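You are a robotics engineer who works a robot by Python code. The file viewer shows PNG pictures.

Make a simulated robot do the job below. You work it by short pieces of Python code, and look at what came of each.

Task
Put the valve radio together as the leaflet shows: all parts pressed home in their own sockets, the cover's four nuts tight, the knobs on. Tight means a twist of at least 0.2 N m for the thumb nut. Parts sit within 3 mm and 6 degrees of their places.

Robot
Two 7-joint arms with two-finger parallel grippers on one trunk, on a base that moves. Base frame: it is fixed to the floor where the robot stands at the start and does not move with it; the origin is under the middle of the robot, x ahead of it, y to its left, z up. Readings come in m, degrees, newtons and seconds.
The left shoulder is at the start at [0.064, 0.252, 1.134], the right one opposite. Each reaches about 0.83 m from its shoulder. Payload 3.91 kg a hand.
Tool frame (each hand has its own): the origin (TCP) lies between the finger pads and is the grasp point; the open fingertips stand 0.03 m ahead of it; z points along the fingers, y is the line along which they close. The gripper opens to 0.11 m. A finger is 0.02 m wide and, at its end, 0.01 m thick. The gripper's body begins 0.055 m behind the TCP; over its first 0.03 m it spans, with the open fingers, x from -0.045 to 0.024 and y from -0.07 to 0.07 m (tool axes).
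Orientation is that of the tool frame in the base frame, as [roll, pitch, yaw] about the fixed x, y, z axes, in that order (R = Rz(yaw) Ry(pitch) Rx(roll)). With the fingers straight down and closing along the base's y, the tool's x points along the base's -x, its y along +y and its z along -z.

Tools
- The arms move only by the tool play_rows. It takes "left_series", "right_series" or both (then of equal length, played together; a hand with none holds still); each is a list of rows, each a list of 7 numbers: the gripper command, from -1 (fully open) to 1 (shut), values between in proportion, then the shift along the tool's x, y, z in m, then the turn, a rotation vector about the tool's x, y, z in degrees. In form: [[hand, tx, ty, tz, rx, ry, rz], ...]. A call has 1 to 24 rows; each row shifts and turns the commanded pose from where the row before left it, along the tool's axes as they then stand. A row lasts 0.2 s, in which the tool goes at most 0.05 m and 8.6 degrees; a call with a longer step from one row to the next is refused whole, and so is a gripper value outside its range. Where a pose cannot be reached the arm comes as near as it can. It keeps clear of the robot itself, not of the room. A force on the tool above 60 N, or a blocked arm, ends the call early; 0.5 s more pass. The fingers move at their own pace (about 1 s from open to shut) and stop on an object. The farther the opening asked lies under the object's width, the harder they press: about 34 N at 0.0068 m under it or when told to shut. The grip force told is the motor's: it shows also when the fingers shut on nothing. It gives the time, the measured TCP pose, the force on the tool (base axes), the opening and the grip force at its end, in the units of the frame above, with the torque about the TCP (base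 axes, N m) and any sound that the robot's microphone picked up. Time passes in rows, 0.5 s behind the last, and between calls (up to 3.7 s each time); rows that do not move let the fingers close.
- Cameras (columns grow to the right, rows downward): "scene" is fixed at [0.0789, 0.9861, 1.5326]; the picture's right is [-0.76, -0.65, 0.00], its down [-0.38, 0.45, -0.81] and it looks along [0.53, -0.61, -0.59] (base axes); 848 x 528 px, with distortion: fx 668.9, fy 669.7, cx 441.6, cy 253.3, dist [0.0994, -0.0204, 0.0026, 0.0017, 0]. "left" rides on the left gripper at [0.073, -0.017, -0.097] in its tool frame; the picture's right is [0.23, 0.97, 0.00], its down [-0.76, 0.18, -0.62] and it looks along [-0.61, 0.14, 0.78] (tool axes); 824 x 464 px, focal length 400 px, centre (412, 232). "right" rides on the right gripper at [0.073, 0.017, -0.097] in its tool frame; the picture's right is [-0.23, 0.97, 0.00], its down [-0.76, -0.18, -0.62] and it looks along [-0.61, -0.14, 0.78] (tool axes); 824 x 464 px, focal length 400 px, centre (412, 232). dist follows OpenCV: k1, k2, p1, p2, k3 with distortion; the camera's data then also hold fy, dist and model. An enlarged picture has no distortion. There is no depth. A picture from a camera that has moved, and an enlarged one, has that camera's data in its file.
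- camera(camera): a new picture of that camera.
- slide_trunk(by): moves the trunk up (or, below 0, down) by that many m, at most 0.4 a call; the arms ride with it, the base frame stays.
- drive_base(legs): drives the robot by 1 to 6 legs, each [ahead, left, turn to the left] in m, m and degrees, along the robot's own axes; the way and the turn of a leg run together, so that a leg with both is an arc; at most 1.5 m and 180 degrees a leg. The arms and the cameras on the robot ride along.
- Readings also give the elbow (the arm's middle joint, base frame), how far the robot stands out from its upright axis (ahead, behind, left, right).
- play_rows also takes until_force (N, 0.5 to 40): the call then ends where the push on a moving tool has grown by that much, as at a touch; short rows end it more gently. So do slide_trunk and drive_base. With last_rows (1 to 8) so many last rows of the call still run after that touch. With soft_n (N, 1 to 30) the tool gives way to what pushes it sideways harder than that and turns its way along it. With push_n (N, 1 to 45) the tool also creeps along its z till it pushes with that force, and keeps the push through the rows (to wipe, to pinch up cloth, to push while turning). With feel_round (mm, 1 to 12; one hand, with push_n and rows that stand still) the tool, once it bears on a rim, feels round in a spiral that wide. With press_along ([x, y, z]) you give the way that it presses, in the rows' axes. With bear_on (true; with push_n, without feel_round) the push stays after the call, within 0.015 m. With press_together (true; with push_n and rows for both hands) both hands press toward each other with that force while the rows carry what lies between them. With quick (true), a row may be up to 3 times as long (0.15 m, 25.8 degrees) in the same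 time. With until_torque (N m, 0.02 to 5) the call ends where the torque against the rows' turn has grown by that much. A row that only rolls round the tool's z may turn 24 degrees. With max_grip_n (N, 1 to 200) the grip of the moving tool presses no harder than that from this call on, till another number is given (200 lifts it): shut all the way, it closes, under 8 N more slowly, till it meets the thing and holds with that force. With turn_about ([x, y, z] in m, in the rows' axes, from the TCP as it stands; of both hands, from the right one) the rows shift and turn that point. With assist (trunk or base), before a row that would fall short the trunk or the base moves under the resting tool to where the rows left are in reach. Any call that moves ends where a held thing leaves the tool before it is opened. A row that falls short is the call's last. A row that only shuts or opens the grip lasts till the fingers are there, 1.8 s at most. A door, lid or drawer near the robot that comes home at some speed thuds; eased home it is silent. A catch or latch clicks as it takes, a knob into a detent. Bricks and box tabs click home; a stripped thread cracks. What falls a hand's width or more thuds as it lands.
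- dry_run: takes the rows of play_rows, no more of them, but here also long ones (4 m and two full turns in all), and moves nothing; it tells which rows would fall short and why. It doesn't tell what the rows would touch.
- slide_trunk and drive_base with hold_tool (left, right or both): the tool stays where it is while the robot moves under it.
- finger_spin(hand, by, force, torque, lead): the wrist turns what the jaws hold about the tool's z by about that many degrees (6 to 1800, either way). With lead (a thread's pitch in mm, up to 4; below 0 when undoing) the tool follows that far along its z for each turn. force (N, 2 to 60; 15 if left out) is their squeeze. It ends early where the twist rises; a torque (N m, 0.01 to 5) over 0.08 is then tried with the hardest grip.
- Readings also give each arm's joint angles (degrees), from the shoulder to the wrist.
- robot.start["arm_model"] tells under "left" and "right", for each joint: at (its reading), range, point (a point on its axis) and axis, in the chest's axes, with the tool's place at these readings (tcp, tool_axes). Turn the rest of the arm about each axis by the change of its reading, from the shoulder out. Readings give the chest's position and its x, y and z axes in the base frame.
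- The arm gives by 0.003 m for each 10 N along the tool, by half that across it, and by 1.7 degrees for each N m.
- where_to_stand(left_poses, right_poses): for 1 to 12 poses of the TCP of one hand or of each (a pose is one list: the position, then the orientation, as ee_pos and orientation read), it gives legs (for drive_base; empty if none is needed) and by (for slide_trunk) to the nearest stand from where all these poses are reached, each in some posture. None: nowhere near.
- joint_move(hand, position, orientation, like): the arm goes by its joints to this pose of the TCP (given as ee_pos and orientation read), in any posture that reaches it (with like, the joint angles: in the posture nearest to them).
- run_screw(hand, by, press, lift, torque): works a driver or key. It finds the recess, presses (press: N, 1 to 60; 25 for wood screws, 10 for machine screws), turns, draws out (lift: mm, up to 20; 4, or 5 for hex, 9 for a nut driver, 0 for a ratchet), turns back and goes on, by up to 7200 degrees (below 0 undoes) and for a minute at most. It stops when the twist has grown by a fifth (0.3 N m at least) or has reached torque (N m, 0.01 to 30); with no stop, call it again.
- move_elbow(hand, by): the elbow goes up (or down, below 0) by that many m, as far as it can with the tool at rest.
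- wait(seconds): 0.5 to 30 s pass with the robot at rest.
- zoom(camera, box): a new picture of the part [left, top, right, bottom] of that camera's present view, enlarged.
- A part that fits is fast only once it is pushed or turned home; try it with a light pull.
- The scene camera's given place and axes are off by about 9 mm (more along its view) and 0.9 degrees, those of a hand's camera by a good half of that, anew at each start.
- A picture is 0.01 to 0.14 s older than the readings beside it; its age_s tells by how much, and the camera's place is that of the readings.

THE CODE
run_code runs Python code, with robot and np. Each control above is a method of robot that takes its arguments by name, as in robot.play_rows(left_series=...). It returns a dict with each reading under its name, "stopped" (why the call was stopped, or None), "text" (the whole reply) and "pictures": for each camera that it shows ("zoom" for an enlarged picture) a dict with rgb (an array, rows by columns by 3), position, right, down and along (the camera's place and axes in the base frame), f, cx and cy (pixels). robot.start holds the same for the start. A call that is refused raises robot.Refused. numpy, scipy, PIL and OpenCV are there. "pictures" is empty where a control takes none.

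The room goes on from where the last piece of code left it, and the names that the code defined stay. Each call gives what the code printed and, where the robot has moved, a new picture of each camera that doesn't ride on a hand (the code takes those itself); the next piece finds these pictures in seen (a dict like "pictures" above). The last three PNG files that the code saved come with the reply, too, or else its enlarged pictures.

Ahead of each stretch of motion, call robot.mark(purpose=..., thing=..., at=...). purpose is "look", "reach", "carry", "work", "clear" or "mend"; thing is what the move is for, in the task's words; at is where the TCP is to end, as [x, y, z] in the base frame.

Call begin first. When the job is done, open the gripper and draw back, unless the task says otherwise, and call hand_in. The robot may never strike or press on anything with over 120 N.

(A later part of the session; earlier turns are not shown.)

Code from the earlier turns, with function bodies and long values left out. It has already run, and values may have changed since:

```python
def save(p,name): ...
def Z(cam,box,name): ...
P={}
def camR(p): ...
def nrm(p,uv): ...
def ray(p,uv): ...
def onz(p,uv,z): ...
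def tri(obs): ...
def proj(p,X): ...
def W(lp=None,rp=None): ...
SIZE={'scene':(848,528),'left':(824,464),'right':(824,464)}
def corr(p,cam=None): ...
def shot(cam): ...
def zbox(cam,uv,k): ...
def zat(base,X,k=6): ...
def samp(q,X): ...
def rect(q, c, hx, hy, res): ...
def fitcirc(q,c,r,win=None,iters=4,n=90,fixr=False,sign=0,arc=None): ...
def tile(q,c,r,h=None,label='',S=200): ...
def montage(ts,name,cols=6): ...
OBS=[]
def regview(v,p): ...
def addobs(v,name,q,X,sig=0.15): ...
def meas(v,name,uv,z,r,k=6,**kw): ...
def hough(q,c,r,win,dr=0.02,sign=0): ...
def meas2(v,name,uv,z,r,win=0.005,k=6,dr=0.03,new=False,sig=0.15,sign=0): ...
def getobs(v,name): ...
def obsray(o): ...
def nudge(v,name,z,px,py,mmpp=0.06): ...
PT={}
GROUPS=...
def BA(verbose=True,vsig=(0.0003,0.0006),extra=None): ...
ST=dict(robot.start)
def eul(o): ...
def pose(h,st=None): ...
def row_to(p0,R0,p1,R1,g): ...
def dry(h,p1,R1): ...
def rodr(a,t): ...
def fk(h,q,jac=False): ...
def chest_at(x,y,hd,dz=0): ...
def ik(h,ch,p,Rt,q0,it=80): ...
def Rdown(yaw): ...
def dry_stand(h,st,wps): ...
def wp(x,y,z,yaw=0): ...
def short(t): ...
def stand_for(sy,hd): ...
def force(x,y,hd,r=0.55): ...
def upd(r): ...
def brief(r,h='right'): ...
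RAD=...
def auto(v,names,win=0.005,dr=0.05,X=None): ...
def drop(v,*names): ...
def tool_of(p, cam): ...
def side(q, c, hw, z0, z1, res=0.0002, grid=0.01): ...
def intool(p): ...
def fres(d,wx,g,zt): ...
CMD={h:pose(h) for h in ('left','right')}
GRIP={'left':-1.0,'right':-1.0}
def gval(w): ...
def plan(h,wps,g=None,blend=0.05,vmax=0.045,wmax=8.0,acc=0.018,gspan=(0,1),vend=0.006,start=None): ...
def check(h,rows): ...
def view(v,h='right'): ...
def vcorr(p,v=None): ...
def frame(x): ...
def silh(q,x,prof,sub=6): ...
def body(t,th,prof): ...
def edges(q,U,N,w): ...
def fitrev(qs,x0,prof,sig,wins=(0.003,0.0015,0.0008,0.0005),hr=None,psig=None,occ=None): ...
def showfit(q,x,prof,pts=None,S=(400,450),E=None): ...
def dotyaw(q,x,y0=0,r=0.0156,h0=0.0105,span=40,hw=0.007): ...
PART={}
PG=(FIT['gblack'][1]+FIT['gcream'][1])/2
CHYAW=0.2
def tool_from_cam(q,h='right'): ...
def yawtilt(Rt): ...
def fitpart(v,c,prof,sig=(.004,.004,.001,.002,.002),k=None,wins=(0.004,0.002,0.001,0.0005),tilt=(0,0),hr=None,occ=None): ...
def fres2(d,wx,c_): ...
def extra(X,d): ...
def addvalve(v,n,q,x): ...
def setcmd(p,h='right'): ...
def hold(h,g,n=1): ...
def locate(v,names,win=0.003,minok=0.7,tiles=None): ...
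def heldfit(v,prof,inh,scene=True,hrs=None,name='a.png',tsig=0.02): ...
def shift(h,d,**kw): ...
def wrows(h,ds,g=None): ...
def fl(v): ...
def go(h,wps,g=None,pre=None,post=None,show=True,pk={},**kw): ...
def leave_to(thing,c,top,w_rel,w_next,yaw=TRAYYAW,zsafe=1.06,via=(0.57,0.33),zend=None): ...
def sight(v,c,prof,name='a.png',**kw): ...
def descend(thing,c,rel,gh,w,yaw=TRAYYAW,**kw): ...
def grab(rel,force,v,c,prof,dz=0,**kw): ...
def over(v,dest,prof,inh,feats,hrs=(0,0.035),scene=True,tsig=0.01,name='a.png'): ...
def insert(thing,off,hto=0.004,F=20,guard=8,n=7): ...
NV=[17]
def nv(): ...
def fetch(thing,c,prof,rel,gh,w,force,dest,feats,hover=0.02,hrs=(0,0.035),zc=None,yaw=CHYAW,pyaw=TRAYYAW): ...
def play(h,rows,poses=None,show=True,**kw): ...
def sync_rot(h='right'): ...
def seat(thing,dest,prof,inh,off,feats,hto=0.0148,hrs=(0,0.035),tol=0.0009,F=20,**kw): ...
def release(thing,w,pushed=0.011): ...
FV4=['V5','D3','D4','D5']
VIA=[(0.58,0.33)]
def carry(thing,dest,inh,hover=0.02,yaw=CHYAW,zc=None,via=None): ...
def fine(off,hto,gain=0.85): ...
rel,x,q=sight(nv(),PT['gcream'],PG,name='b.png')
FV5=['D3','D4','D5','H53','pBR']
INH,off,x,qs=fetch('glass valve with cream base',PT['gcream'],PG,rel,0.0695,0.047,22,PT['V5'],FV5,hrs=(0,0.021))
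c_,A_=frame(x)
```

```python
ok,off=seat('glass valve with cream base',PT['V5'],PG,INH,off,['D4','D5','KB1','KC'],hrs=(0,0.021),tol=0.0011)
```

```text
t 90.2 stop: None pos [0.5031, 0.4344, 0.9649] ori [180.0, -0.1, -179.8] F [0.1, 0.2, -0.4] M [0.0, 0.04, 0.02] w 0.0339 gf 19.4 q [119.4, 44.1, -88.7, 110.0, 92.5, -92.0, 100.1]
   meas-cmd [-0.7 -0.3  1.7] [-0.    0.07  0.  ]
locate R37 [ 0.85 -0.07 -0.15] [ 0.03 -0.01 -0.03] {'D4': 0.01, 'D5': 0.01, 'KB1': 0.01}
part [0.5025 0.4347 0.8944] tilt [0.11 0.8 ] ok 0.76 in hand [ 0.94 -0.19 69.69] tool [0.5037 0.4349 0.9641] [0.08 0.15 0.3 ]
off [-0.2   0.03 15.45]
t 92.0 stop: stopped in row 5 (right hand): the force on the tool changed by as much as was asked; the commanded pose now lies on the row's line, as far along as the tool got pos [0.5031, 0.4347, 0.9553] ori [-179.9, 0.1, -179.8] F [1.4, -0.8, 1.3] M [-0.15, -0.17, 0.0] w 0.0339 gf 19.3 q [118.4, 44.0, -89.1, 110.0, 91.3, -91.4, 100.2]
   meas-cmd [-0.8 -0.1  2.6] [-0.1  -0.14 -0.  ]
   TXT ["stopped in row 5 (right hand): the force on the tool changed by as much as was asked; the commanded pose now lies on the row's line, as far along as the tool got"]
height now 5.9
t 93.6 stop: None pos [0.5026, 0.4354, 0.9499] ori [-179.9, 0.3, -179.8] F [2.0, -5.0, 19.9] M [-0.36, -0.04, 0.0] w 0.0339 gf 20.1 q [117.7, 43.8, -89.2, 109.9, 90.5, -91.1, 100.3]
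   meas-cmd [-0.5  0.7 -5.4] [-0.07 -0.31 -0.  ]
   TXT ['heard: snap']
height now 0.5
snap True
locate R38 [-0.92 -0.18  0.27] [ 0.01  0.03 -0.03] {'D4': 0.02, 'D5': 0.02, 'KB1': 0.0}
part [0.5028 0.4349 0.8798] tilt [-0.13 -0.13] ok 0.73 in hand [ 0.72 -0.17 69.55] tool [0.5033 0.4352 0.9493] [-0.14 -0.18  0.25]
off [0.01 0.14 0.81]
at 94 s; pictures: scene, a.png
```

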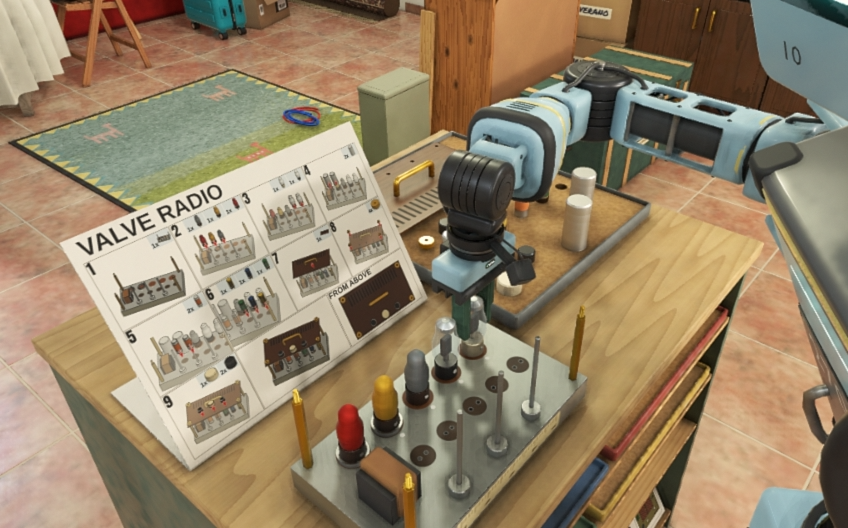

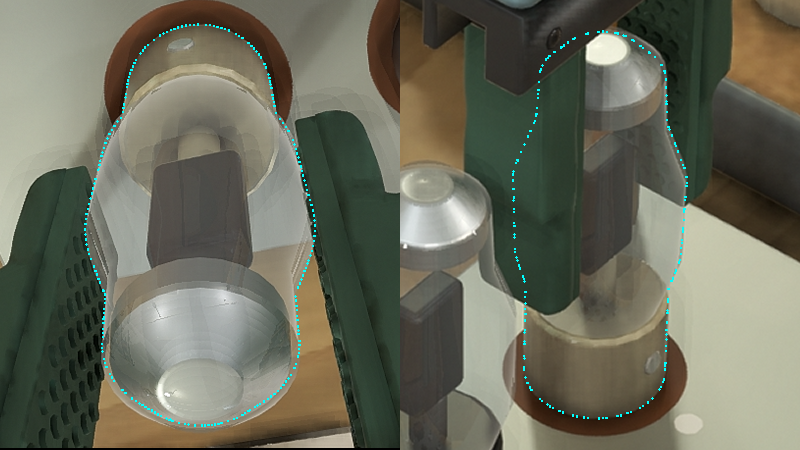

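```python
PC=np.array([(0,22),(85,22),(88,19)])*1e-3
for n in ('can1','can2'): PART[n]=dict(c=np.r_[PT[n][:2],0.8591])
release('glass valve with cream base',0.045)
r=leave_to('shield can',PART['can1']['c'],0.947,0.042,0.062,via=(0.49,0.28))
v=nv(); rel,x,q=sight(v,PART['can1']['c'],PC,name='b.png')
qs=[q,corr(zat(P['S0'],PART['can1']['c']+[0,0,0.044],5))]
ps=np.full(PC.shape,0.002); ps[0,0]=1e-6
x,pr,_,ok=fitrev(qs,x,PC,[.002,.002,.002,.002,.002],psig=ps,wins=(0.002,0.001,0.0005)); print(x,pr*1e3,ok); montage([showfit(q,x,pr) for q in qs],'a.png')
# collar
qz=corr(zat(P['S0'],PT['V2']+[0,0,0.005],6)); save(qz,'c.png')
```

```text
t 95.0 stop: None pos [0.5028, 0.4356, 0.9501] ori [-179.8, 0.1, -179.8] F [-0.4, -0.3, 0.2] M [-0.01, 0.0, 0.01] w 0.0454 gf 0.1 q [117.7, 43.8, -89.1, 109.9, 90.7, -91.4, 100.3]
   meas-cmd [-0.5  0.4  0.8] [-0.17 -0.11 -0.  ]
t 98.2 stop: None pos [0.5452, 0.1014, 0.9931] ori [180.0, 0.1, 179.8] F [-0.6, -0.8, -0.4] M [0.02, -0.01, 0.01] w 0.0621 gf 0.1 q [120.5, 100.7, -82.3, 123.5, 95.5, -99.2, 57.8]
   meas-cmd [1.  1.4 1.1] [-0.   -0.1   0.15]
seen R39 err [ 0.41  0.23 -0.19] tilt [0.01 0.01] ok 0.77 rel [  -0.01   -1.64 -133.18] [ 0.08  0.07 -0.09]
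[ 0.5448  0.1002  0.8587  0.0004 -0.0001] [[-0.     21.9574]
 [85.2581 21.9866]
 [88.1514 19.1821]] 0.5652173913043478
at 98 s; pictures: scene, b.png, a.png, c.png
```

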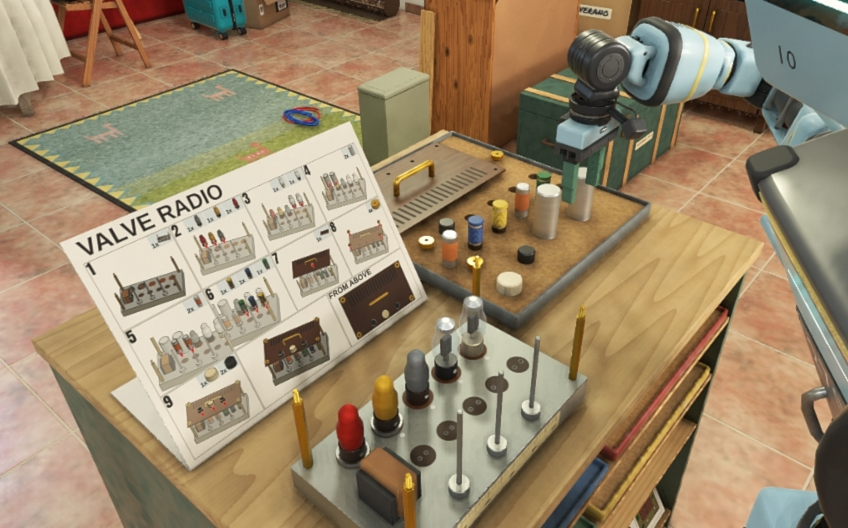

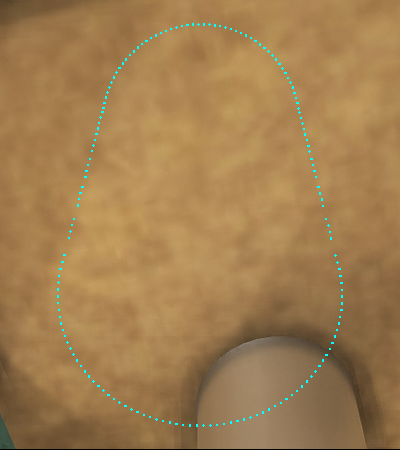

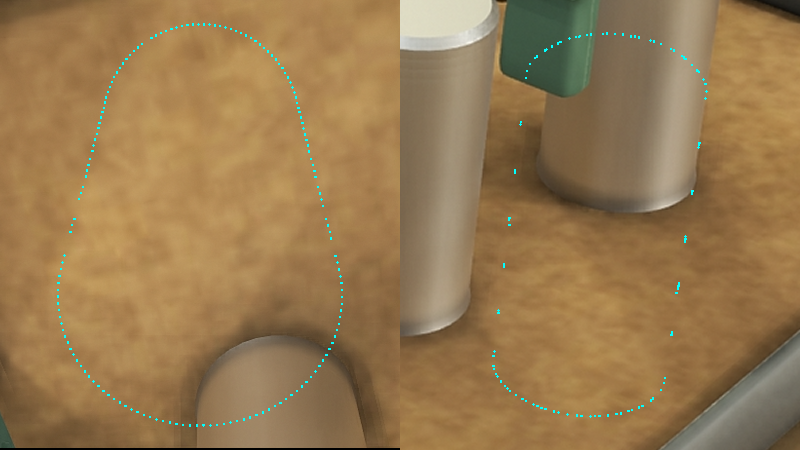

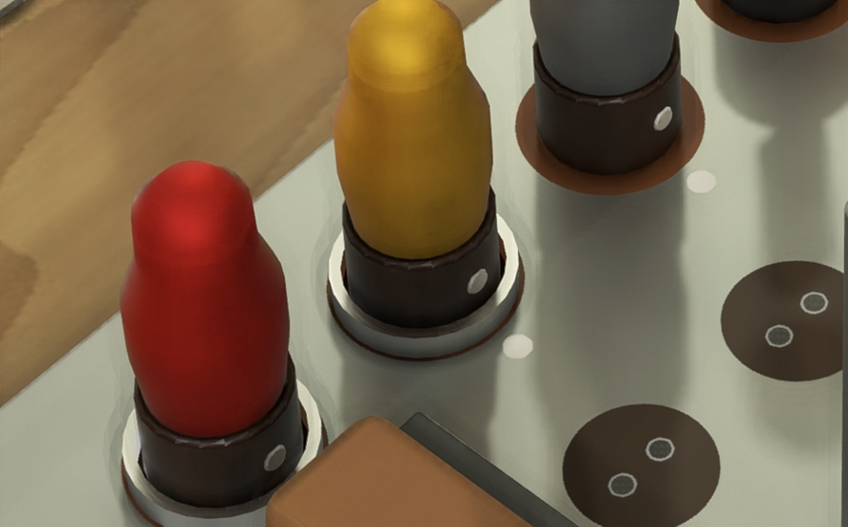

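```python
save(P[v],'a.png'); P['S1']=shot('scene'); regview('S1',P['S1'])
Z('scene',[400,120,660,320],'b.png')
ts=[meas2('S1','can1b',(547,190),0.947,0.019,win=0.008)]
a_,d_=obsray(getobs('S1','can1b')); cb=a_+d_*(0.947-a_[2])/d_[2]; print('can1 now',cb,cb-PT['can1']); drop('S1','can1b')
for n in ('blue','yellow','or1','or2','KB1','KB2','KC','N1','N2','N3','C1','C3','C5','pFR','pFL','pBL'):
    q=corr(zat(P['S1'],PT[n],6)); c_,r_,ok=hough(q,PT[n],RAD[n],0.004 if RAD[n]>0.004 else 0.0015,0.03); print(n,((c_-PT[n])*1e3).round(1),round(ok,2),end='; '); ts.append(tile(q,c_,r_,h=max(1.5*r_,.006),label=n))
montage(ts,'c.png')
print(r['text'])
```

```text
can1 now [0.6026 0.1016 0.947 ] [ 0.0584  0.0017 -0.    ]
blue [0.1 0.1 0. ] 0.9; yellow [-0.3  0.4  0. ] 0.88; or1 [ 0.2 -0.2  0. ] 1.0; or2 [0.1 0.1 0. ] 1.0; KB1 [ 0.  -0.2  0. ] 0.93; KB2 [ 0.1 -0.1  0. ] 0.96; KC [-0.2  0.1  0. ] 0.91; N1 [-0. -0.  0.] 0.72; N2 [ 0.1 -0.   0. ] 0.88; N3 [-0.3  0.3  0. ] 0.79; C1 [-0.  -0.1  0. ] 1.0; C3 [ 0.  -0.1  0. ] 1.0; C5 [-0. -0.  0.] 1.0; pFR [-0.2  0.   0. ] 0.92; pFL [-0.  0.  0.] 0.91; pBL [-0.  0.  0.] 0.92; t: 98.2
left_ee_pos: [0.0578, 0.8068, 1.2015]
left_orientation: [-180.0, 0.0, -145.5]
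left_wrist_force: [0.5, -0.8, 0.0]
left_moment: [0.0, 0.0, 0.03]
left_gripper_width: 0.1103
left_finger_force: 0.0
left_joint angles: [27.8, 115.8, 36.2, 118.1, 131.3, -105.5, 42.5]
left_elbow: [-0.2312, 0.8282, 1.2893]
right_ee_pos: [0.5452, 0.1014, 0.9931]
right_orientation: [180.0, 0.1, 179.8]
right_wrist_force: [-0.6, -0.8, -0.4]
right_moment: [0.02, -0.01, 0.01]
right_gripper_width: 0.0621
right_finger_force: 0.1
right_joint angles: [120.5, 100.7, -82.3, 123.5, 95.5, -99.2, 57.8]
right_elbow: [0.357, -0.1386, 1.1289]
right joints allow a turn about the tool's z of: [110.0, -230.0]
trunk travel left (down, up): [-0.396, 0.119]
robot x, y, heading: [-0.0028, 0.3238, 34.5]
stands out: [0.374, 0.294, 0.623, 0.649]
chest position: [0.0394, 0.3525, 1.1383]
chest axes: [[0.7327, 0.5005, -0.4612], [-0.5641, 0.8257, 0.0], [0.3808, 0.2602, 0.8873]]
at 98 s; pictures: a.png, b.png, c.png
```

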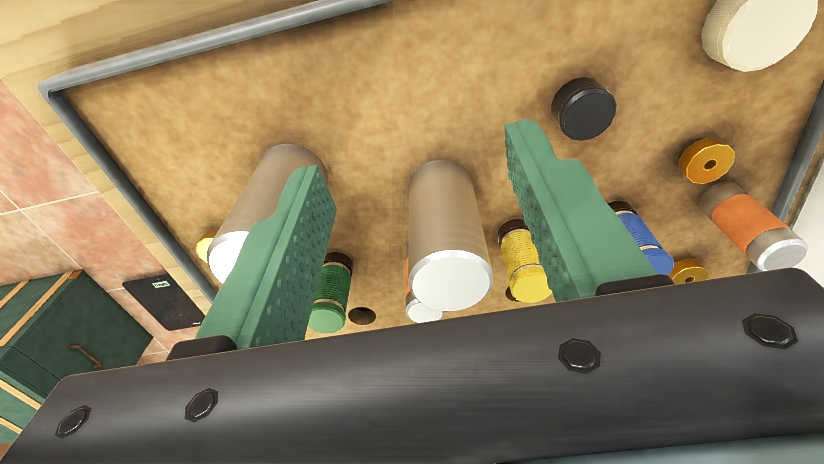

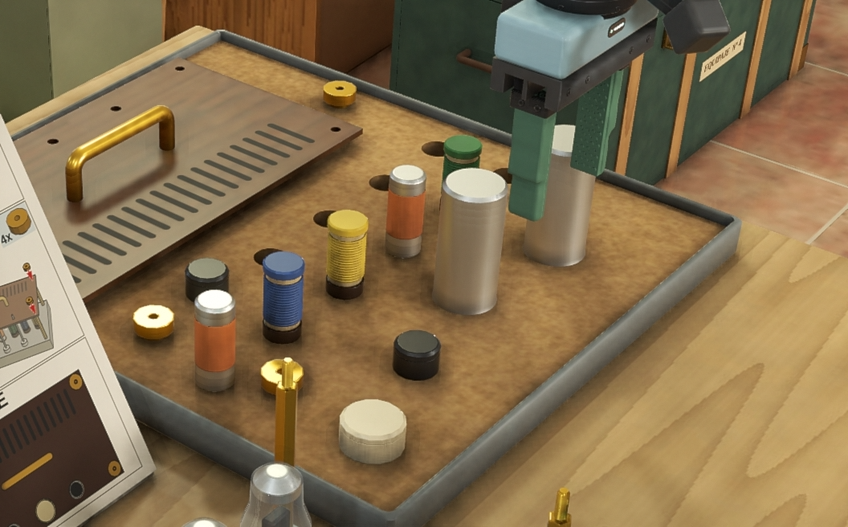

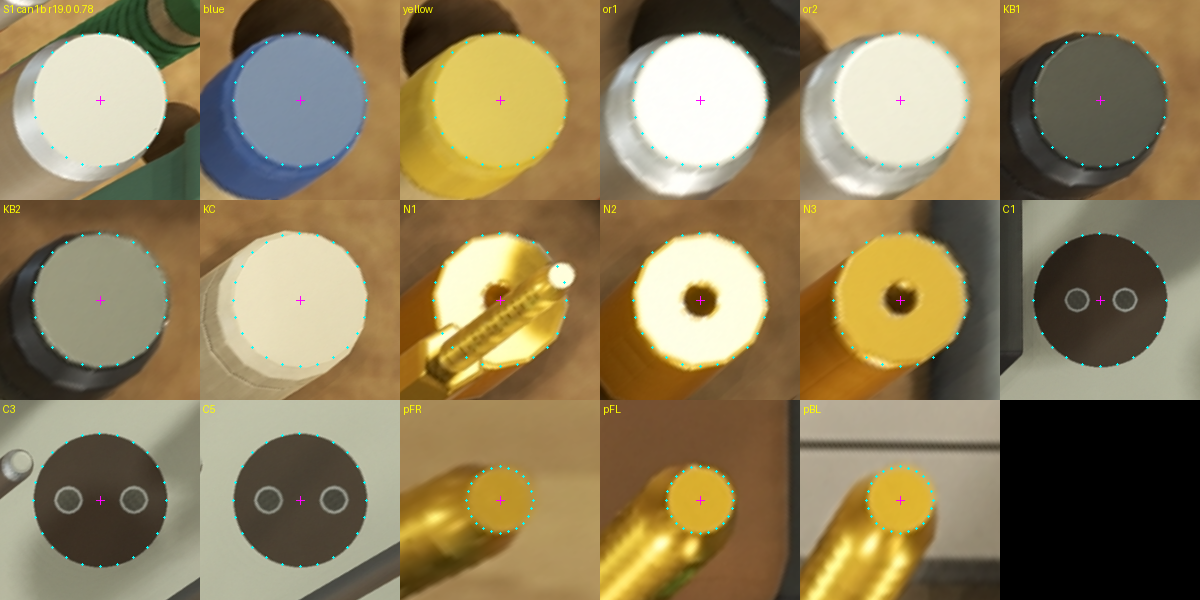

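```python
PC=np.array([(0,22),(20,22),(40,22),(60,22),(85,22),(88,19)])*1e-3
PART['can1']['c']=np.r_[cb[:2],0.8591]; PT['can1']=cb.copy()
for o in list(OBS):
    if o['name']=='can1': o['name']='can1old'
GROUPS['can']=['can1old','can2']
def fitpart(v,c,prof,sig=(.004,.004,.001,.002,.002),k=None,wins=(0.004,0.002,0.001,0.0005),tilt=(0,0),hr=None,occ=None):
    p=corr(P[v]); x0=np.r_[c,tilt]; t,th,U,N=silh(p,x0,prof); w,h=SIZE[p['cam']]; ext=U.max(0)-U.min(0)+2*0.006/np.linalg.norm(c-p['position'])*p['f']
    k=k or float(np.clip(min(w/ext[0],h/ext[1]),1,6)); zp=zbox(p['cam'],(U.max(0)+U.min(0))/2,k); q=corr(zp)
    x,_,data,ok=fitrev([q],x0,prof,sig,wins=wins,hr=[hr],occ=[occ(q) if occ else None])
    t,th,U,N=silh(q,x,prof); E,g=edges(q,U,N,3); global EDGE; EDGE=float(np.median(g)); print('edge',round(EDGE,3)); return x,q,ok
c=PART['can1']['c']
robot.mark(purpose='mend',thing='shield can',at=fl([c[0],c[1],0.99]))
r=go('right',[wp(c[0],c[1],0.99,0)],vmax=0.025,acc=0.012,vend=0.005)
v=nv(); rel,x,q=sight(v,c,PC,name='b.png')
qs=[q,corr(zat(P['S0'],c+[0,0,0.044],5))]
ps=np.full(PC.shape,0.002); ps[:4,0]=1e-6
x,pr,_,ok=fitrev(qs,x,PC,[.002,.002,.002,.002,.002],psig=ps,wins=(0.002,0.001,0.0005)); print(x,pr*1e3,ok); montage([showfit(q,x,pr) for q in qs],'a.png')
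```

```text
t 99.7 stop: None pos [0.6029, 0.1011, 0.9914] ori [180.0, -0.1, -179.6] F [0.7, -0.5, 1.2] M [0.0, 0.02, -0.01] w 0.0621 gf 0.1 q [118.5, 93.9, -81.7, 110.7, 93.4, -98.6, 51.1]
   meas-cmd [ 0.3 -0.5  1.4] [-0.   0.1  0.4]
edge 0.03
seen R40 err [ 3.22 -1.23  0.22] tilt [-0.02  0.  ] ok 0.72 rel [   3.22   -1.49 -130.98] [0.1  0.21 0.32]
[ 0.6059  0.1003  0.8585 -0.0006  0.0001] [[-0.     21.5906]
 [20.     21.6909]
 [40.     21.9914]
 [60.     22.0595]
 [85.4882 22.0341]
 [88.5589 19.3719]] 0.527027027027027
at 100 s; pictures: scene, b.png, a.png
```

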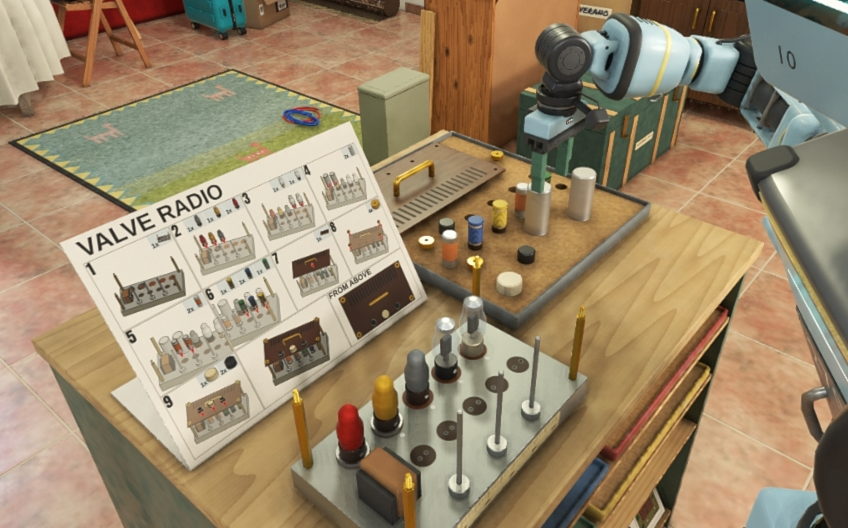

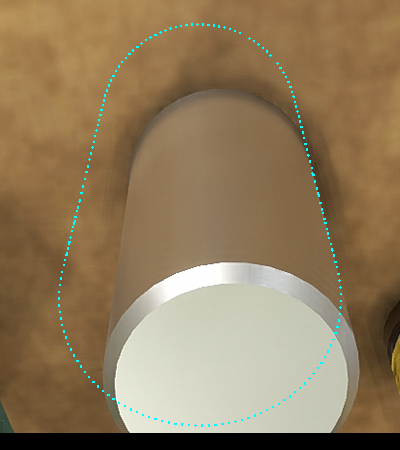

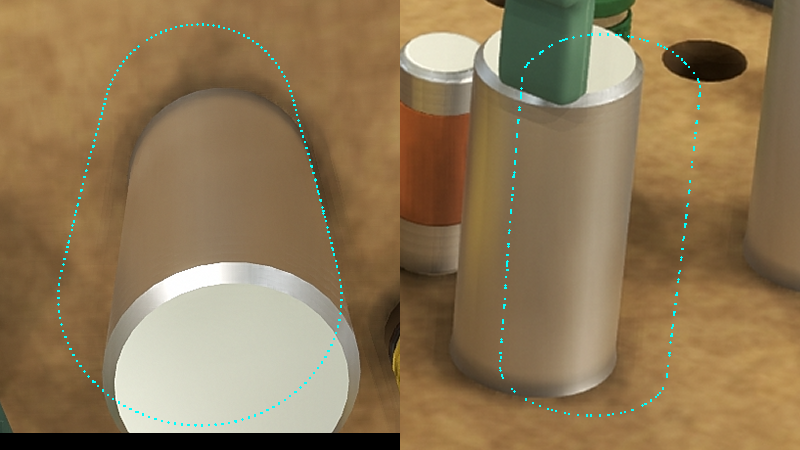

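```python
def cantop(c0,win=0.012):
    v=nv(); p=view(v); pc=corr(p); X=np.r_[c0[:2],0.947]; q=corr(zbox('right',proj(pc,X)[0],1.6)); c_,r_,ok=hough(q,X,0.019,win,0.03)
    pt,Rt=tool_from_cam(pc); print('t',ST['t'],'top',c_,round(r_*1e3,2),ok,'rel',((c_-pt)*1e3).round(1)); return c_,tile(q,c_,r_),v
c1,t1,v=cantop([0.62,0.103]); save(P[v],'a.png')
r=upd(robot.wait(seconds=2.0)); print([l for l in r['text'].split('\n') if 'force' in l or 'heard' in l])
c2,t2,v=cantop(c1); montage([t1,t2],'b.png')
```

```text
t 99.7 top [0.6197 0.1024 0.947 ] 18.92 0.9 rel [ 17.1   0.5 -43.3]
['left_wrist_force: [-0.3, 0.0, -0.3]', 'left_mean force: [0.03, 0.02, 0.16]', 'left_finger_force: 0.0', 'right_wrist_force: [-0.1, 0.0, -0.3]', 'right_mean force: [0.22, -0.15, 0.05]', 'right_finger_force: 0.1']
t 101.7 top [0.6197 0.1024 0.947 ] 18.92 0.9 rel [ 17.3   0.5 -43.3]
at 102 s; pictures: scene, a.png, b.png
```

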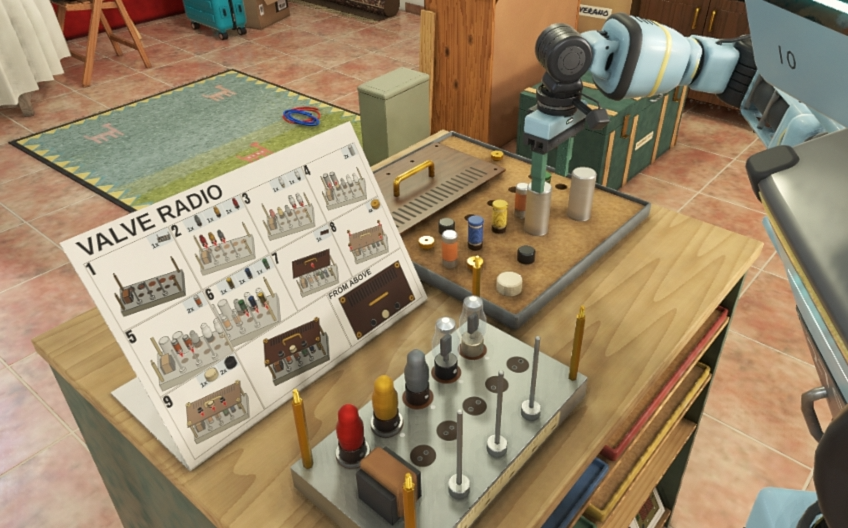

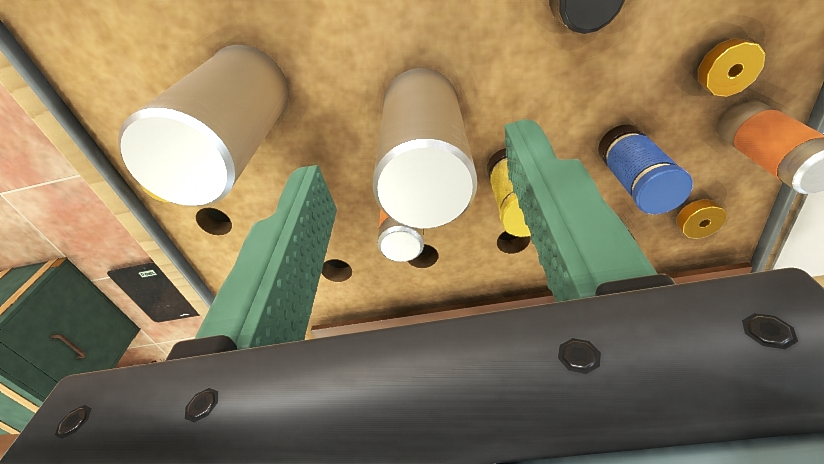

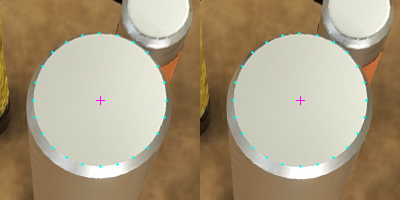

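```python
c=np.r_[c2[:2],0.8591]; PART['can1']['c']=c; PT['can1']=c2.copy()
pt,Rt=tool_from_cam(corr(P[v])); setcmd(pt)
robot.mark(purpose='reach',thing='shield can',at=fl(c+[0,0,0.09]))
r=go('right',[wp(c[0],c[1],0.982,0)+(0.012,),wp(c[0],c[1],c[2]+0.090,0)],g=gval(0.058),vmax=0.02,acc=0.01,vend=0.004)
v=nv(); rel,x,q=sight(v,c,PC,name='b.png')
qs=[q,corr(zat(P['S0'],c+[0,0,0.044],5))]
x,pr,_,ok=fitrev(qs,x,PC,[.002,.002,.002,.002,.002],psig=ps,wins=(0.002,0.001,0.0005)); print(x,pr*1e3,ok); montage([showfit(q,x,pr) for q in qs],'a.png')
```

```text
t 103.3 stop: None pos [0.6182, 0.1024, 0.9497] ori [180.0, -0.1, -179.6] F [0.2, 0.7, 0.9] M [-0.01, 0.01, 0.01] w 0.0581 gf 0.0 q [113.9, 92.4, -84.6, 107.7, 90.8, -91.6, 49.4]
   meas-cmd [-1.5 -0.   0.6] [-0.   0.1  0.4]
edge 0.274
seen R43 err [ 4.36 -0.82 -3.16] tilt [ 0.03 -0.01] ok 0.91 rel [  3.91  -1.59 -93.02] [0.17 0.22 0.33]
[ 0.6237  0.1017  0.8561  0.0006 -0.0009] [[-0.     21.7887]
 [20.     21.8871]
 [40.     21.8413]
 [60.     21.8792]
 [85.0244 21.8909]
 [89.8136 18.1182]] 0.7616279069767442
at 103 s; pictures: scene, b.png, a.png
```

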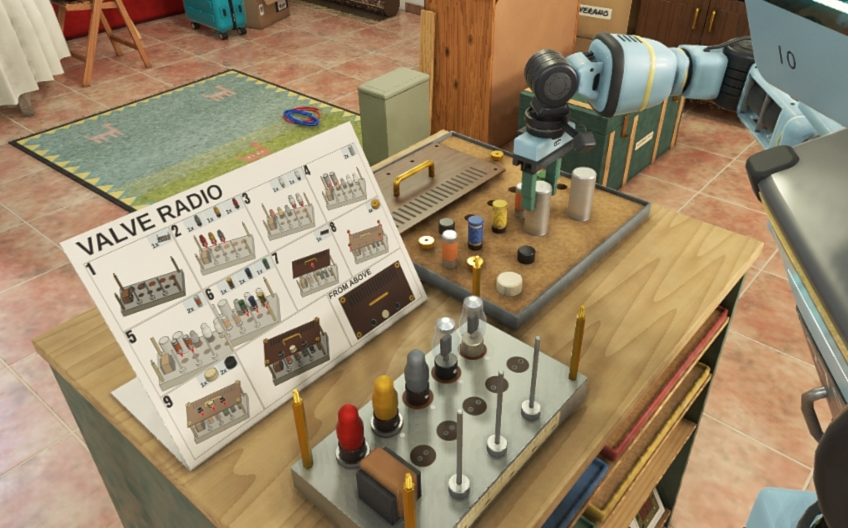

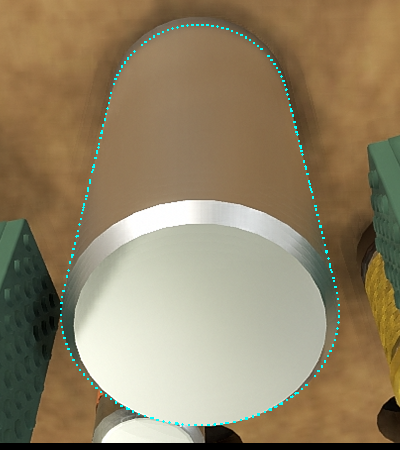

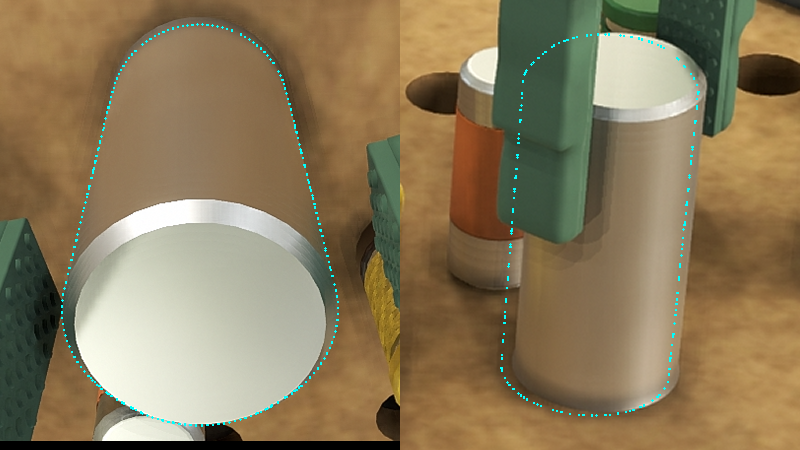

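```python
c_,r_,ok=hough(q,np.r_[c[:2],0.947],0.019,0.005,0.04); pt,Rt=tool_from_cam(corr(P[v])); print(c_,r_,ok,'rel',(c_-pt)*1e3)
side(qs[1],c,0.03,0.84,0.96,res=0.00012).save('c.png')
PC=np.array([(0,22.8),(2,22.8),(4,21.6),(20,21.6),(40,21.6),(60,21.6),(84,21.6),(88,19)])*1e-3
ps=np.full(PC.shape,0.002); ps[[0,3,4,5,7],0]=1e-6
x,pr,_,ok=fitrev(qs,np.r_[c_[:2],0.8591,0,0],PC,[.0005,.0005,.0005,.001,.001],psig=ps,wins=(0.0015,0.001,0.0005)); print(x,pr*1e3,ok); montage([showfit(q,x,pr,S=(600,650)) for q in qs],'a.png')
```

```text
[0.6215 0.1022 0.947 ] 0.01895880389399008 0.9444444444444444 rel [ 1.4281 -1.0648 -1.964 ]
[ 0.6207  0.1023  0.8586 -0.     -0.0002] [[-0.     21.2423]
 [ 1.4175 21.5282]
 [ 4.0072 21.1027]
 [20.     20.9694]
 [40.     21.0134]
 [60.     20.9831]
 [86.2507 21.0115]
 [88.     19.9974]] 0.7021857923497268
at 103 s; pictures: c.png, a.png
```

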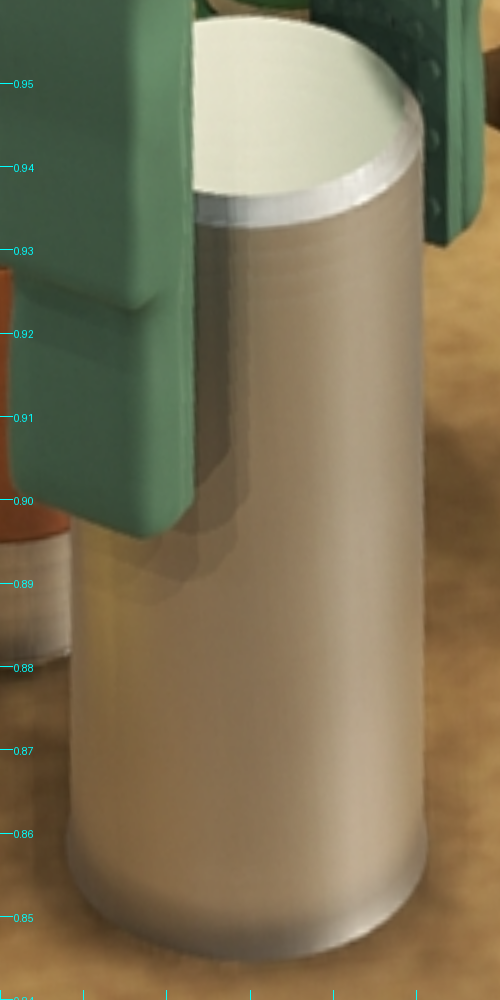

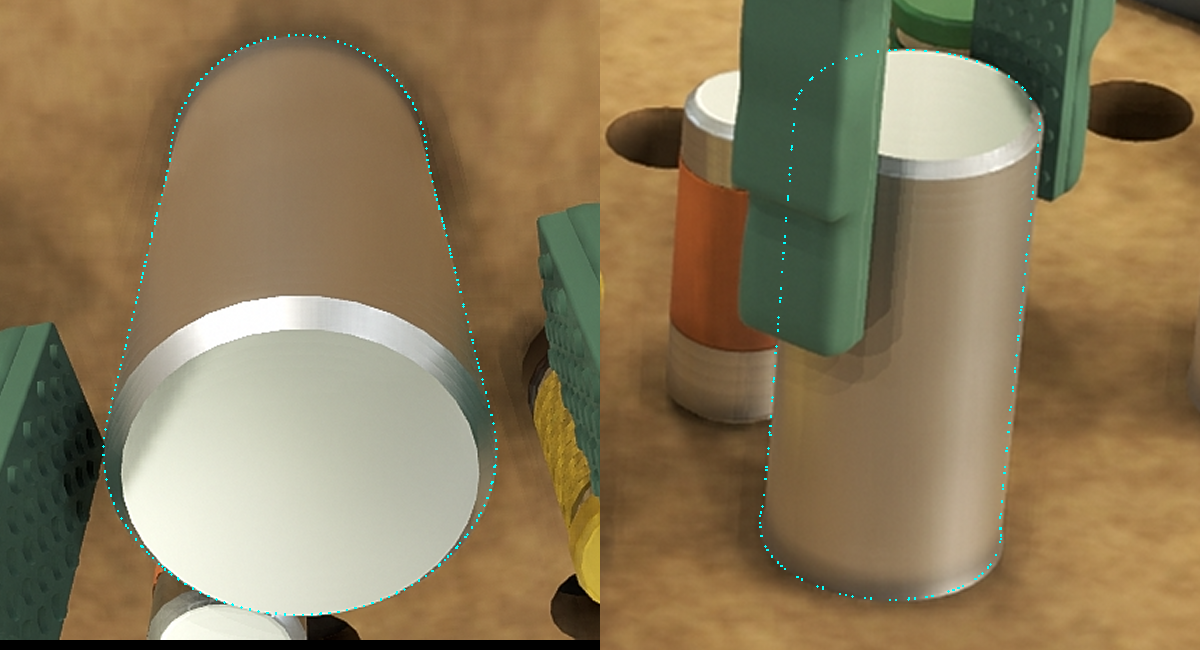

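```python
PC=np.array([(0,21.6),(4,21),(20,21),(40,21),(60,21),(85.2,21),(88.2,19)])*1e-3
c=np.r_[c_[:2],0.8591]; rel=c-pt
INH,x,q=grab(rel,22,nv(),c,PC,wins=(0.002,0.001,0.0005)); assert np.hypot(*INH[:2])<0.002 and ST['right_finger_force']>8
carry('shield can',PT['V1'],INH,hover=0.089,zc=1.018+INH[2],via=(0.50,0.36),yaw=0)
v=nv(); off,x,qs=over(v,PT['V1'],PC,INH,['D1','D2','D3','D4','C1','C2','C3','C4'],hrs=(0,0.05)); save(P[v],'b.png')
```

```text
t 104.4 stop: None pos [0.6197, 0.101, 0.9515] ori [180.0, -0.1, -179.6] F [-0.8, 0.7, 0.5] M [0.0, 0.01, -0.02] w 0.0421 gf 19.7 q [113.8, 92.4, -84.5, 107.3, 90.9, -91.7, 48.9]
   meas-cmd [-1.4 -0.4  2.4] [-0.    0.07  0.3 ]
edge 0.451
seen R44 err [-1.7  -1.23  1.06] tilt [-0.04 -0.07] ok 0.8 rel [ -0.56   0.01 -90.27] [0.09 0.19 0.44]
in hand [ 0.26 -0.13 90.28]
t 109.4 stop: None pos [0.5027, 0.6569, 1.0582] ori [179.9, -0.1, 179.7] F [0.3, -0.1, -1.1] M [-0.02, 0.03, -0.02] w 0.0421 gf 19.1 q [128.3, 1.3, -87.7, 52.4, 97.3, -98.6, 86.5]
   meas-cmd [ 0.6 -1.7 -0.1] [ 0.1  0.1 -0.3]
locate R45 [ 0.05 -0.83 -0.64] [-0.01  0.01 -0.03] {'D1': 0.03, 'D2': 0.02, 'D3': 0.03, 'D4': 0.07, 'C4': 0.07}
part [0.5026 0.658  0.9684] tilt [-0.09 -0.22] ok 0.83 in hand [ 0.43 -0.16 89.74] tool [0.5033 0.658  1.0582] [ 0.12  0.12 -0.23]
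off [ 0.78 -0.46 89.43]
at 109 s; pictures: scene, a.png, b.png
```

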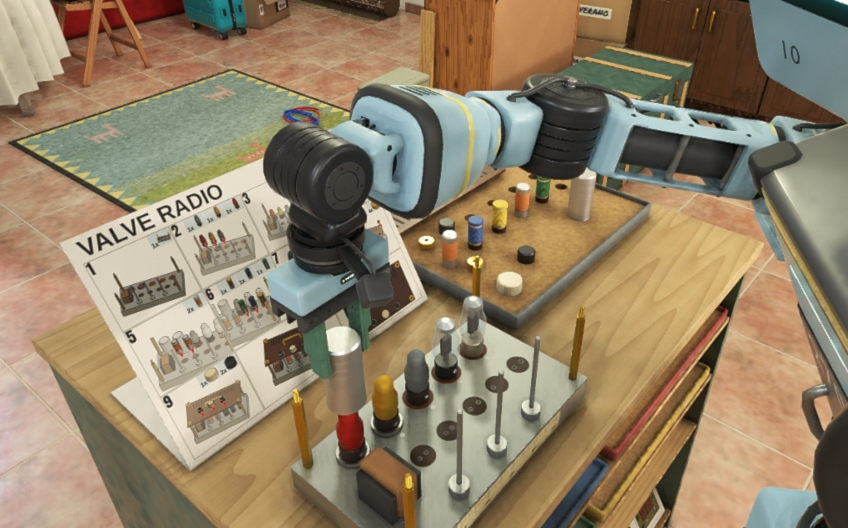

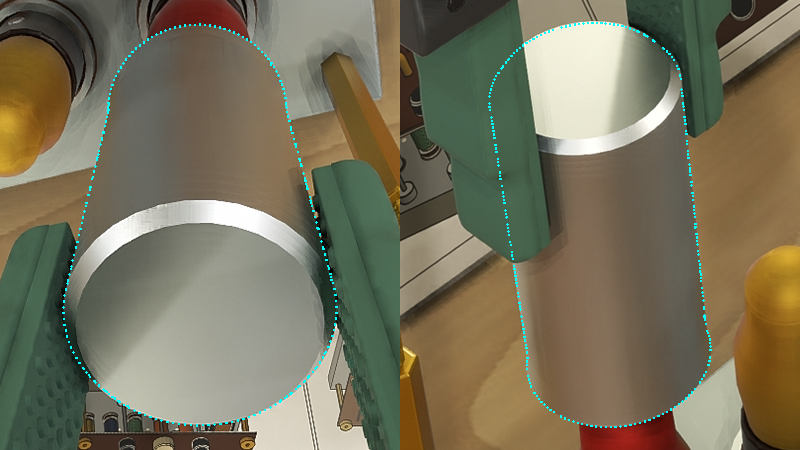

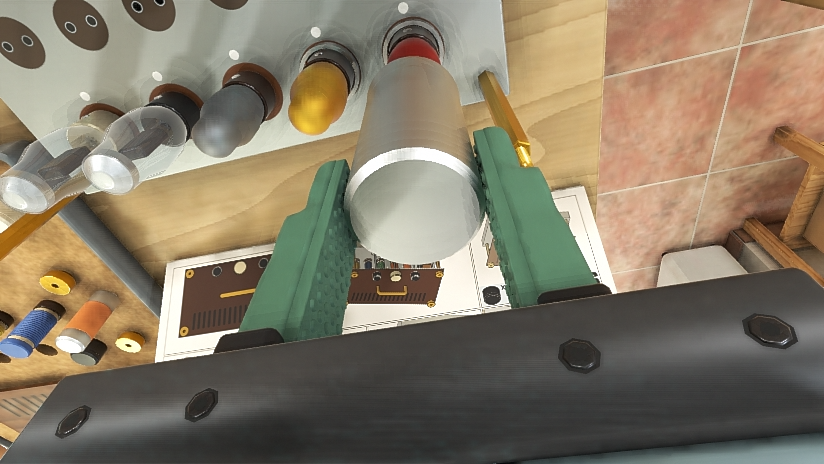

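```python
g=GRIP['right']
r=shift('right',[-off[0],-off[1],0.015-off[2]],vmax=0.014,acc=0.007,vend=0.004,post=[[g,0,0,0.002,0,0,0],[g,0,0,0.001,0,0,0]])
FC=['D1','D2','D3','D4','D5']
off,x,qs=over(nv(),PT['V1'],PC,INH,FC,hrs=(0,0.05)); save(zat(P['S0'],PT['V1']+[0,0,0.01],6),'b.png')
```

```text
t 111.7 stop: None pos [0.5026, 0.6588, 0.9825] ori [-180.0, -0.1, 179.7] F [-0.9, -0.3, -0.5] M [-0.02, 0.0, 0.0] w 0.0421 gf 19.3 q [120.5, 2.7, -90.0, 56.2, 93.1, -92.1, 88.2]
   meas-cmd [0.1 0.3 1.8] [-0.02  0.08 -0.22]
locate R46 [ 0.07 -1.61 -0.47] [-0.02  0.   -0.  ] {'D1': 0.02, 'D2': 0.01, 'D3': 0.01, 'D4': 0.01}
part [0.5026 0.6592 0.8924] tilt [ 0.02 -0.22] ok 0.78 in hand [ 0.35 -0.1  89.95] tool [0.503  0.6591 0.9823] [ 0.14  0.05 -0.2 ]
off [ 0.72  0.72 13.37]
at 112 s; pictures: scene, a.png, b.png
```

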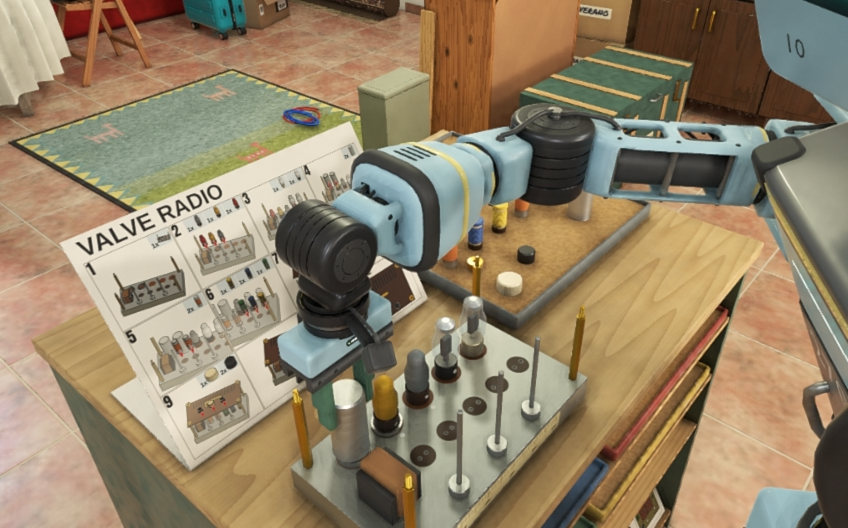

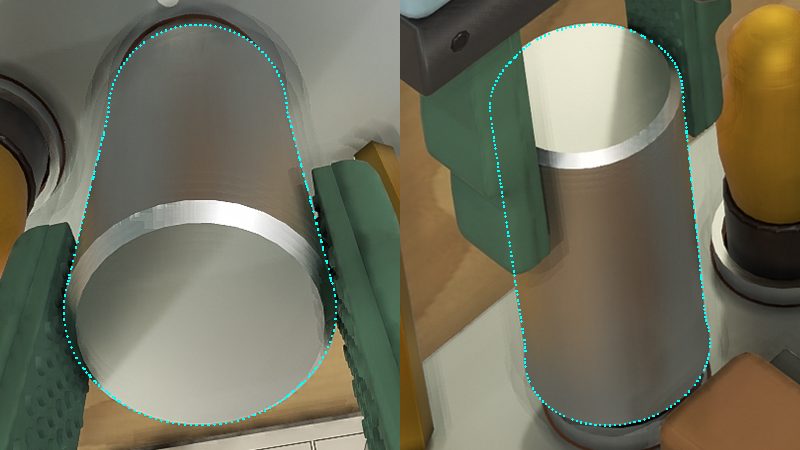

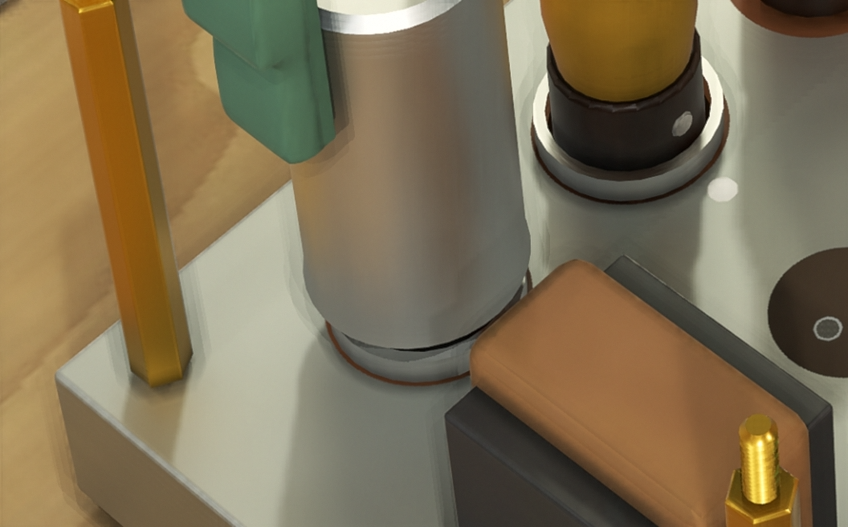

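```python
def insert(thing,off,hto=0.004,F=20,guard=8,n=7,hmax=None):
    z0=pose('right')[0][2]; robot.mark(purpose='work',thing=thing,at=fl(CMD['right'][0]-off))
    dz=off[2]-hto-0.001; k=int(np.ceil(dz/0.003))
    r=play('right',wrows('right',[[-off[0],-off[1],-0.001]]+[[0,0,-dz/k]]*k),until_force=guard)
    h=off[2]-(z0-pose('right')[0][2]); print('height now',round(h*1e3,1))
    if r['stopped'] and h>(hmax or hto+0.0035): print('STOPPED HIGH'); return False
    r=play('right',hold('right',1,n),push_n=F); h=off[2]-(z0-pose('right')[0][2]); print('height now',round(h*1e3,1))
    return 'heard' in r['text']
ok=insert('shield can',off,hto=0.001,hmax=0.0052); print(ok)
off,x,qs=over(nv(),PT['V1'],PC,INH,FC,hrs=(0,0.05)); save(zat(P['S0'],PT['V1']+[0,0,0.01],6),'b.png')
```

```text
t 113.1 stop: None pos [0.5028, 0.6585, 0.972] ori [179.9, -0.1, 179.7] F [-0.5, 0.3, 2.3] M [-0.01, 0.04, -0.03] w 0.0421 gf 19.0 q [119.3, 3.0, -90.3, 57.0, 92.3, -91.1, 88.7]
   meas-cmd [0.5 0.1 2.1] [ 0.08  0.06 -0.17]
   TXT ['heard: snap']
height now 2.9
t 114.7 stop: None pos [0.5018, 0.6584, 0.9633] ori [179.9, 0.1, 179.3] F [-0.9, -0.1, 12.8] M [-0.14, -0.04, -0.2] w 0.0421 gf 19.4 q [118.6, 2.9, -90.4, 56.8, 91.6, -90.7, 89.0]
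   meas-cmd [-0.5  0.  -6.6] [ 0.06 -0.16 -0.53]
height now -5.8
False
locate R47 [0.15 0.17 0.18] [-0.01 -0.01 -0.04] {'D1': 0.03, 'D2': 0.03, 'D3': 0.01, 'D4': 0.02}
part [0.5022 0.6585 0.8738] tilt [-0.06 -0.65] ok 0.7 in hand [-0.05 -0.09 88.84] tool [0.502  0.6584 0.9627] [ 0.1  -0.1  -0.57]
off [ 0.38  0.02 -5.17]
at 115 s; pictures: scene, a.png, b.png
```

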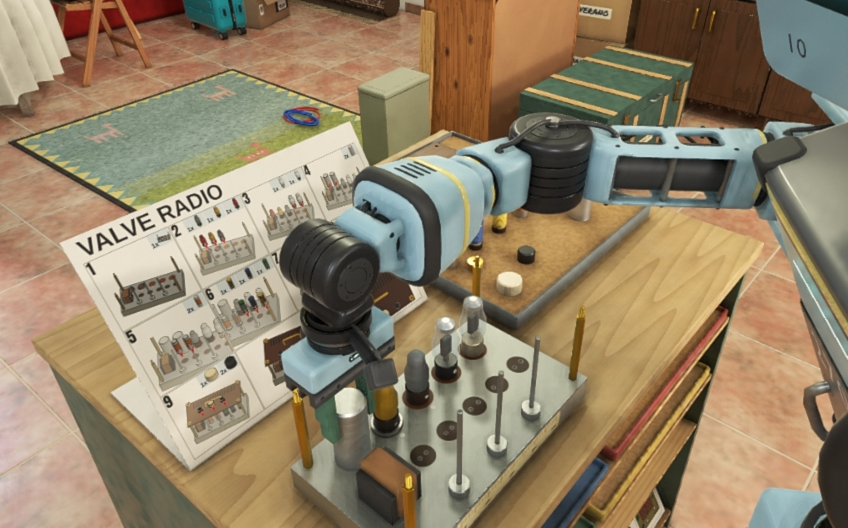

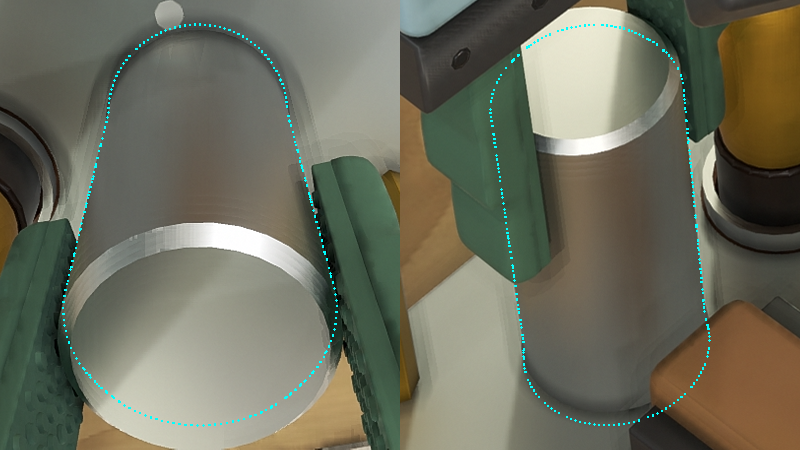

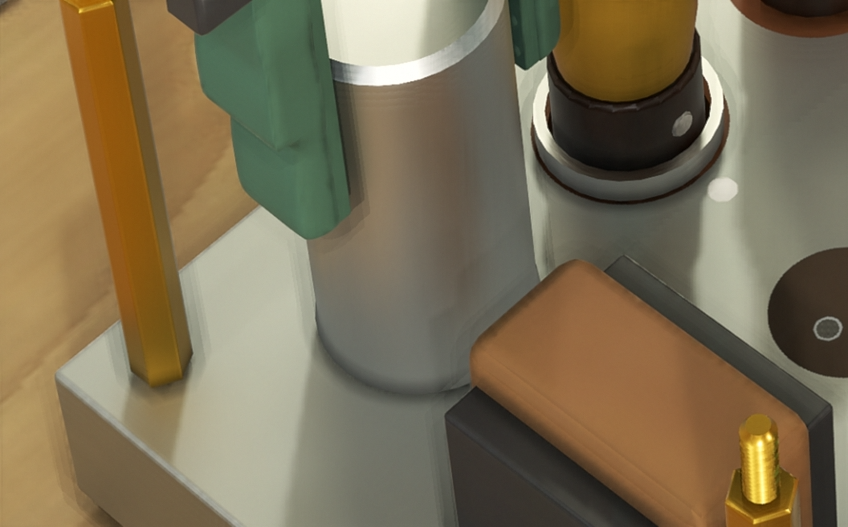

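```python
x,_,_,ok=fitrev(qs,np.r_[PT['V1'],0,0],PC,[.002,.002,.002,.01,.01],wins=(0.002,0.001,0.0005)); print('can on V1',((x[:3]-PT['V1'])*1e3).round(2),np.degrees(x[3:]).round(2),ok); montage([showfit(q,x,PC) for q in qs],'c.png')
release('shield can',0.051,pushed=0.008)
c=PART['can2']['c']
r=leave_to('shield can',c,0.947+0.004,0.042,0.062,yaw=90,via=(0.50,0.33))
def cansight(c,win=0.006):
    v=nv(); p=view(v); pc=corr(p); X=np.r_[c[:2],0.947]; q=corr(zbox('right',proj(pc,X)[0],1.6)); c_,r_,ok=hough(q,X,0.019,win,0.03)
    pt,Rt=tool_from_cam(pc); print('top',c_,round(r_*1e3,2),ok,'rel',((c_-pt)*1e3).round(1),yawtilt(Rt)); tile(q,c_,r_).save('b.png'); save(p,'a.png'); return np.r_[c_[:2],0.8591]-pt,ok
rel,ok=cansight(c)
```

```text
can on V1 [-0.22  0.2   0.76] [ 0.03 -0.09] 0.7050938337801609
t 116.2 stop: None pos [0.5018, 0.6584, 0.9635] ori [179.9, 0.1, 179.3] F [-0.1, 0.7, -0.1] M [-0.01, 0.01, -0.03] w 0.0507 gf 0.2 q [118.6, 3.0, -90.3, 57.2, 91.5, -90.7, 89.3]
   meas-cmd [-0.2 -0.   0.8] [ 0.06 -0.16 -0.53]
t 120.7 stop: None pos [0.5891, 0.0131, 0.9962] ori [-179.7, 0.0, -89.7] F [-0.1, 0.5, 0.5] M [0.02, 0.01, -0.05] w 0.0622 gf 0.0 q [116.3, 105.2, -79.8, 108.8, 93.2, -98.6, -52.1]
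   meas-cmd [1.7 1.7 0.2] [ 0.  -0.3  0.3]
top [0.586  0.0104 0.947 ] 18.94 0.8111111111111111 rel [ -2.7  -2.3 -49.1] [-0.1281 -0.0197 90.3945]
at 121 s; pictures: scene, c.png, b.png, a.png
```

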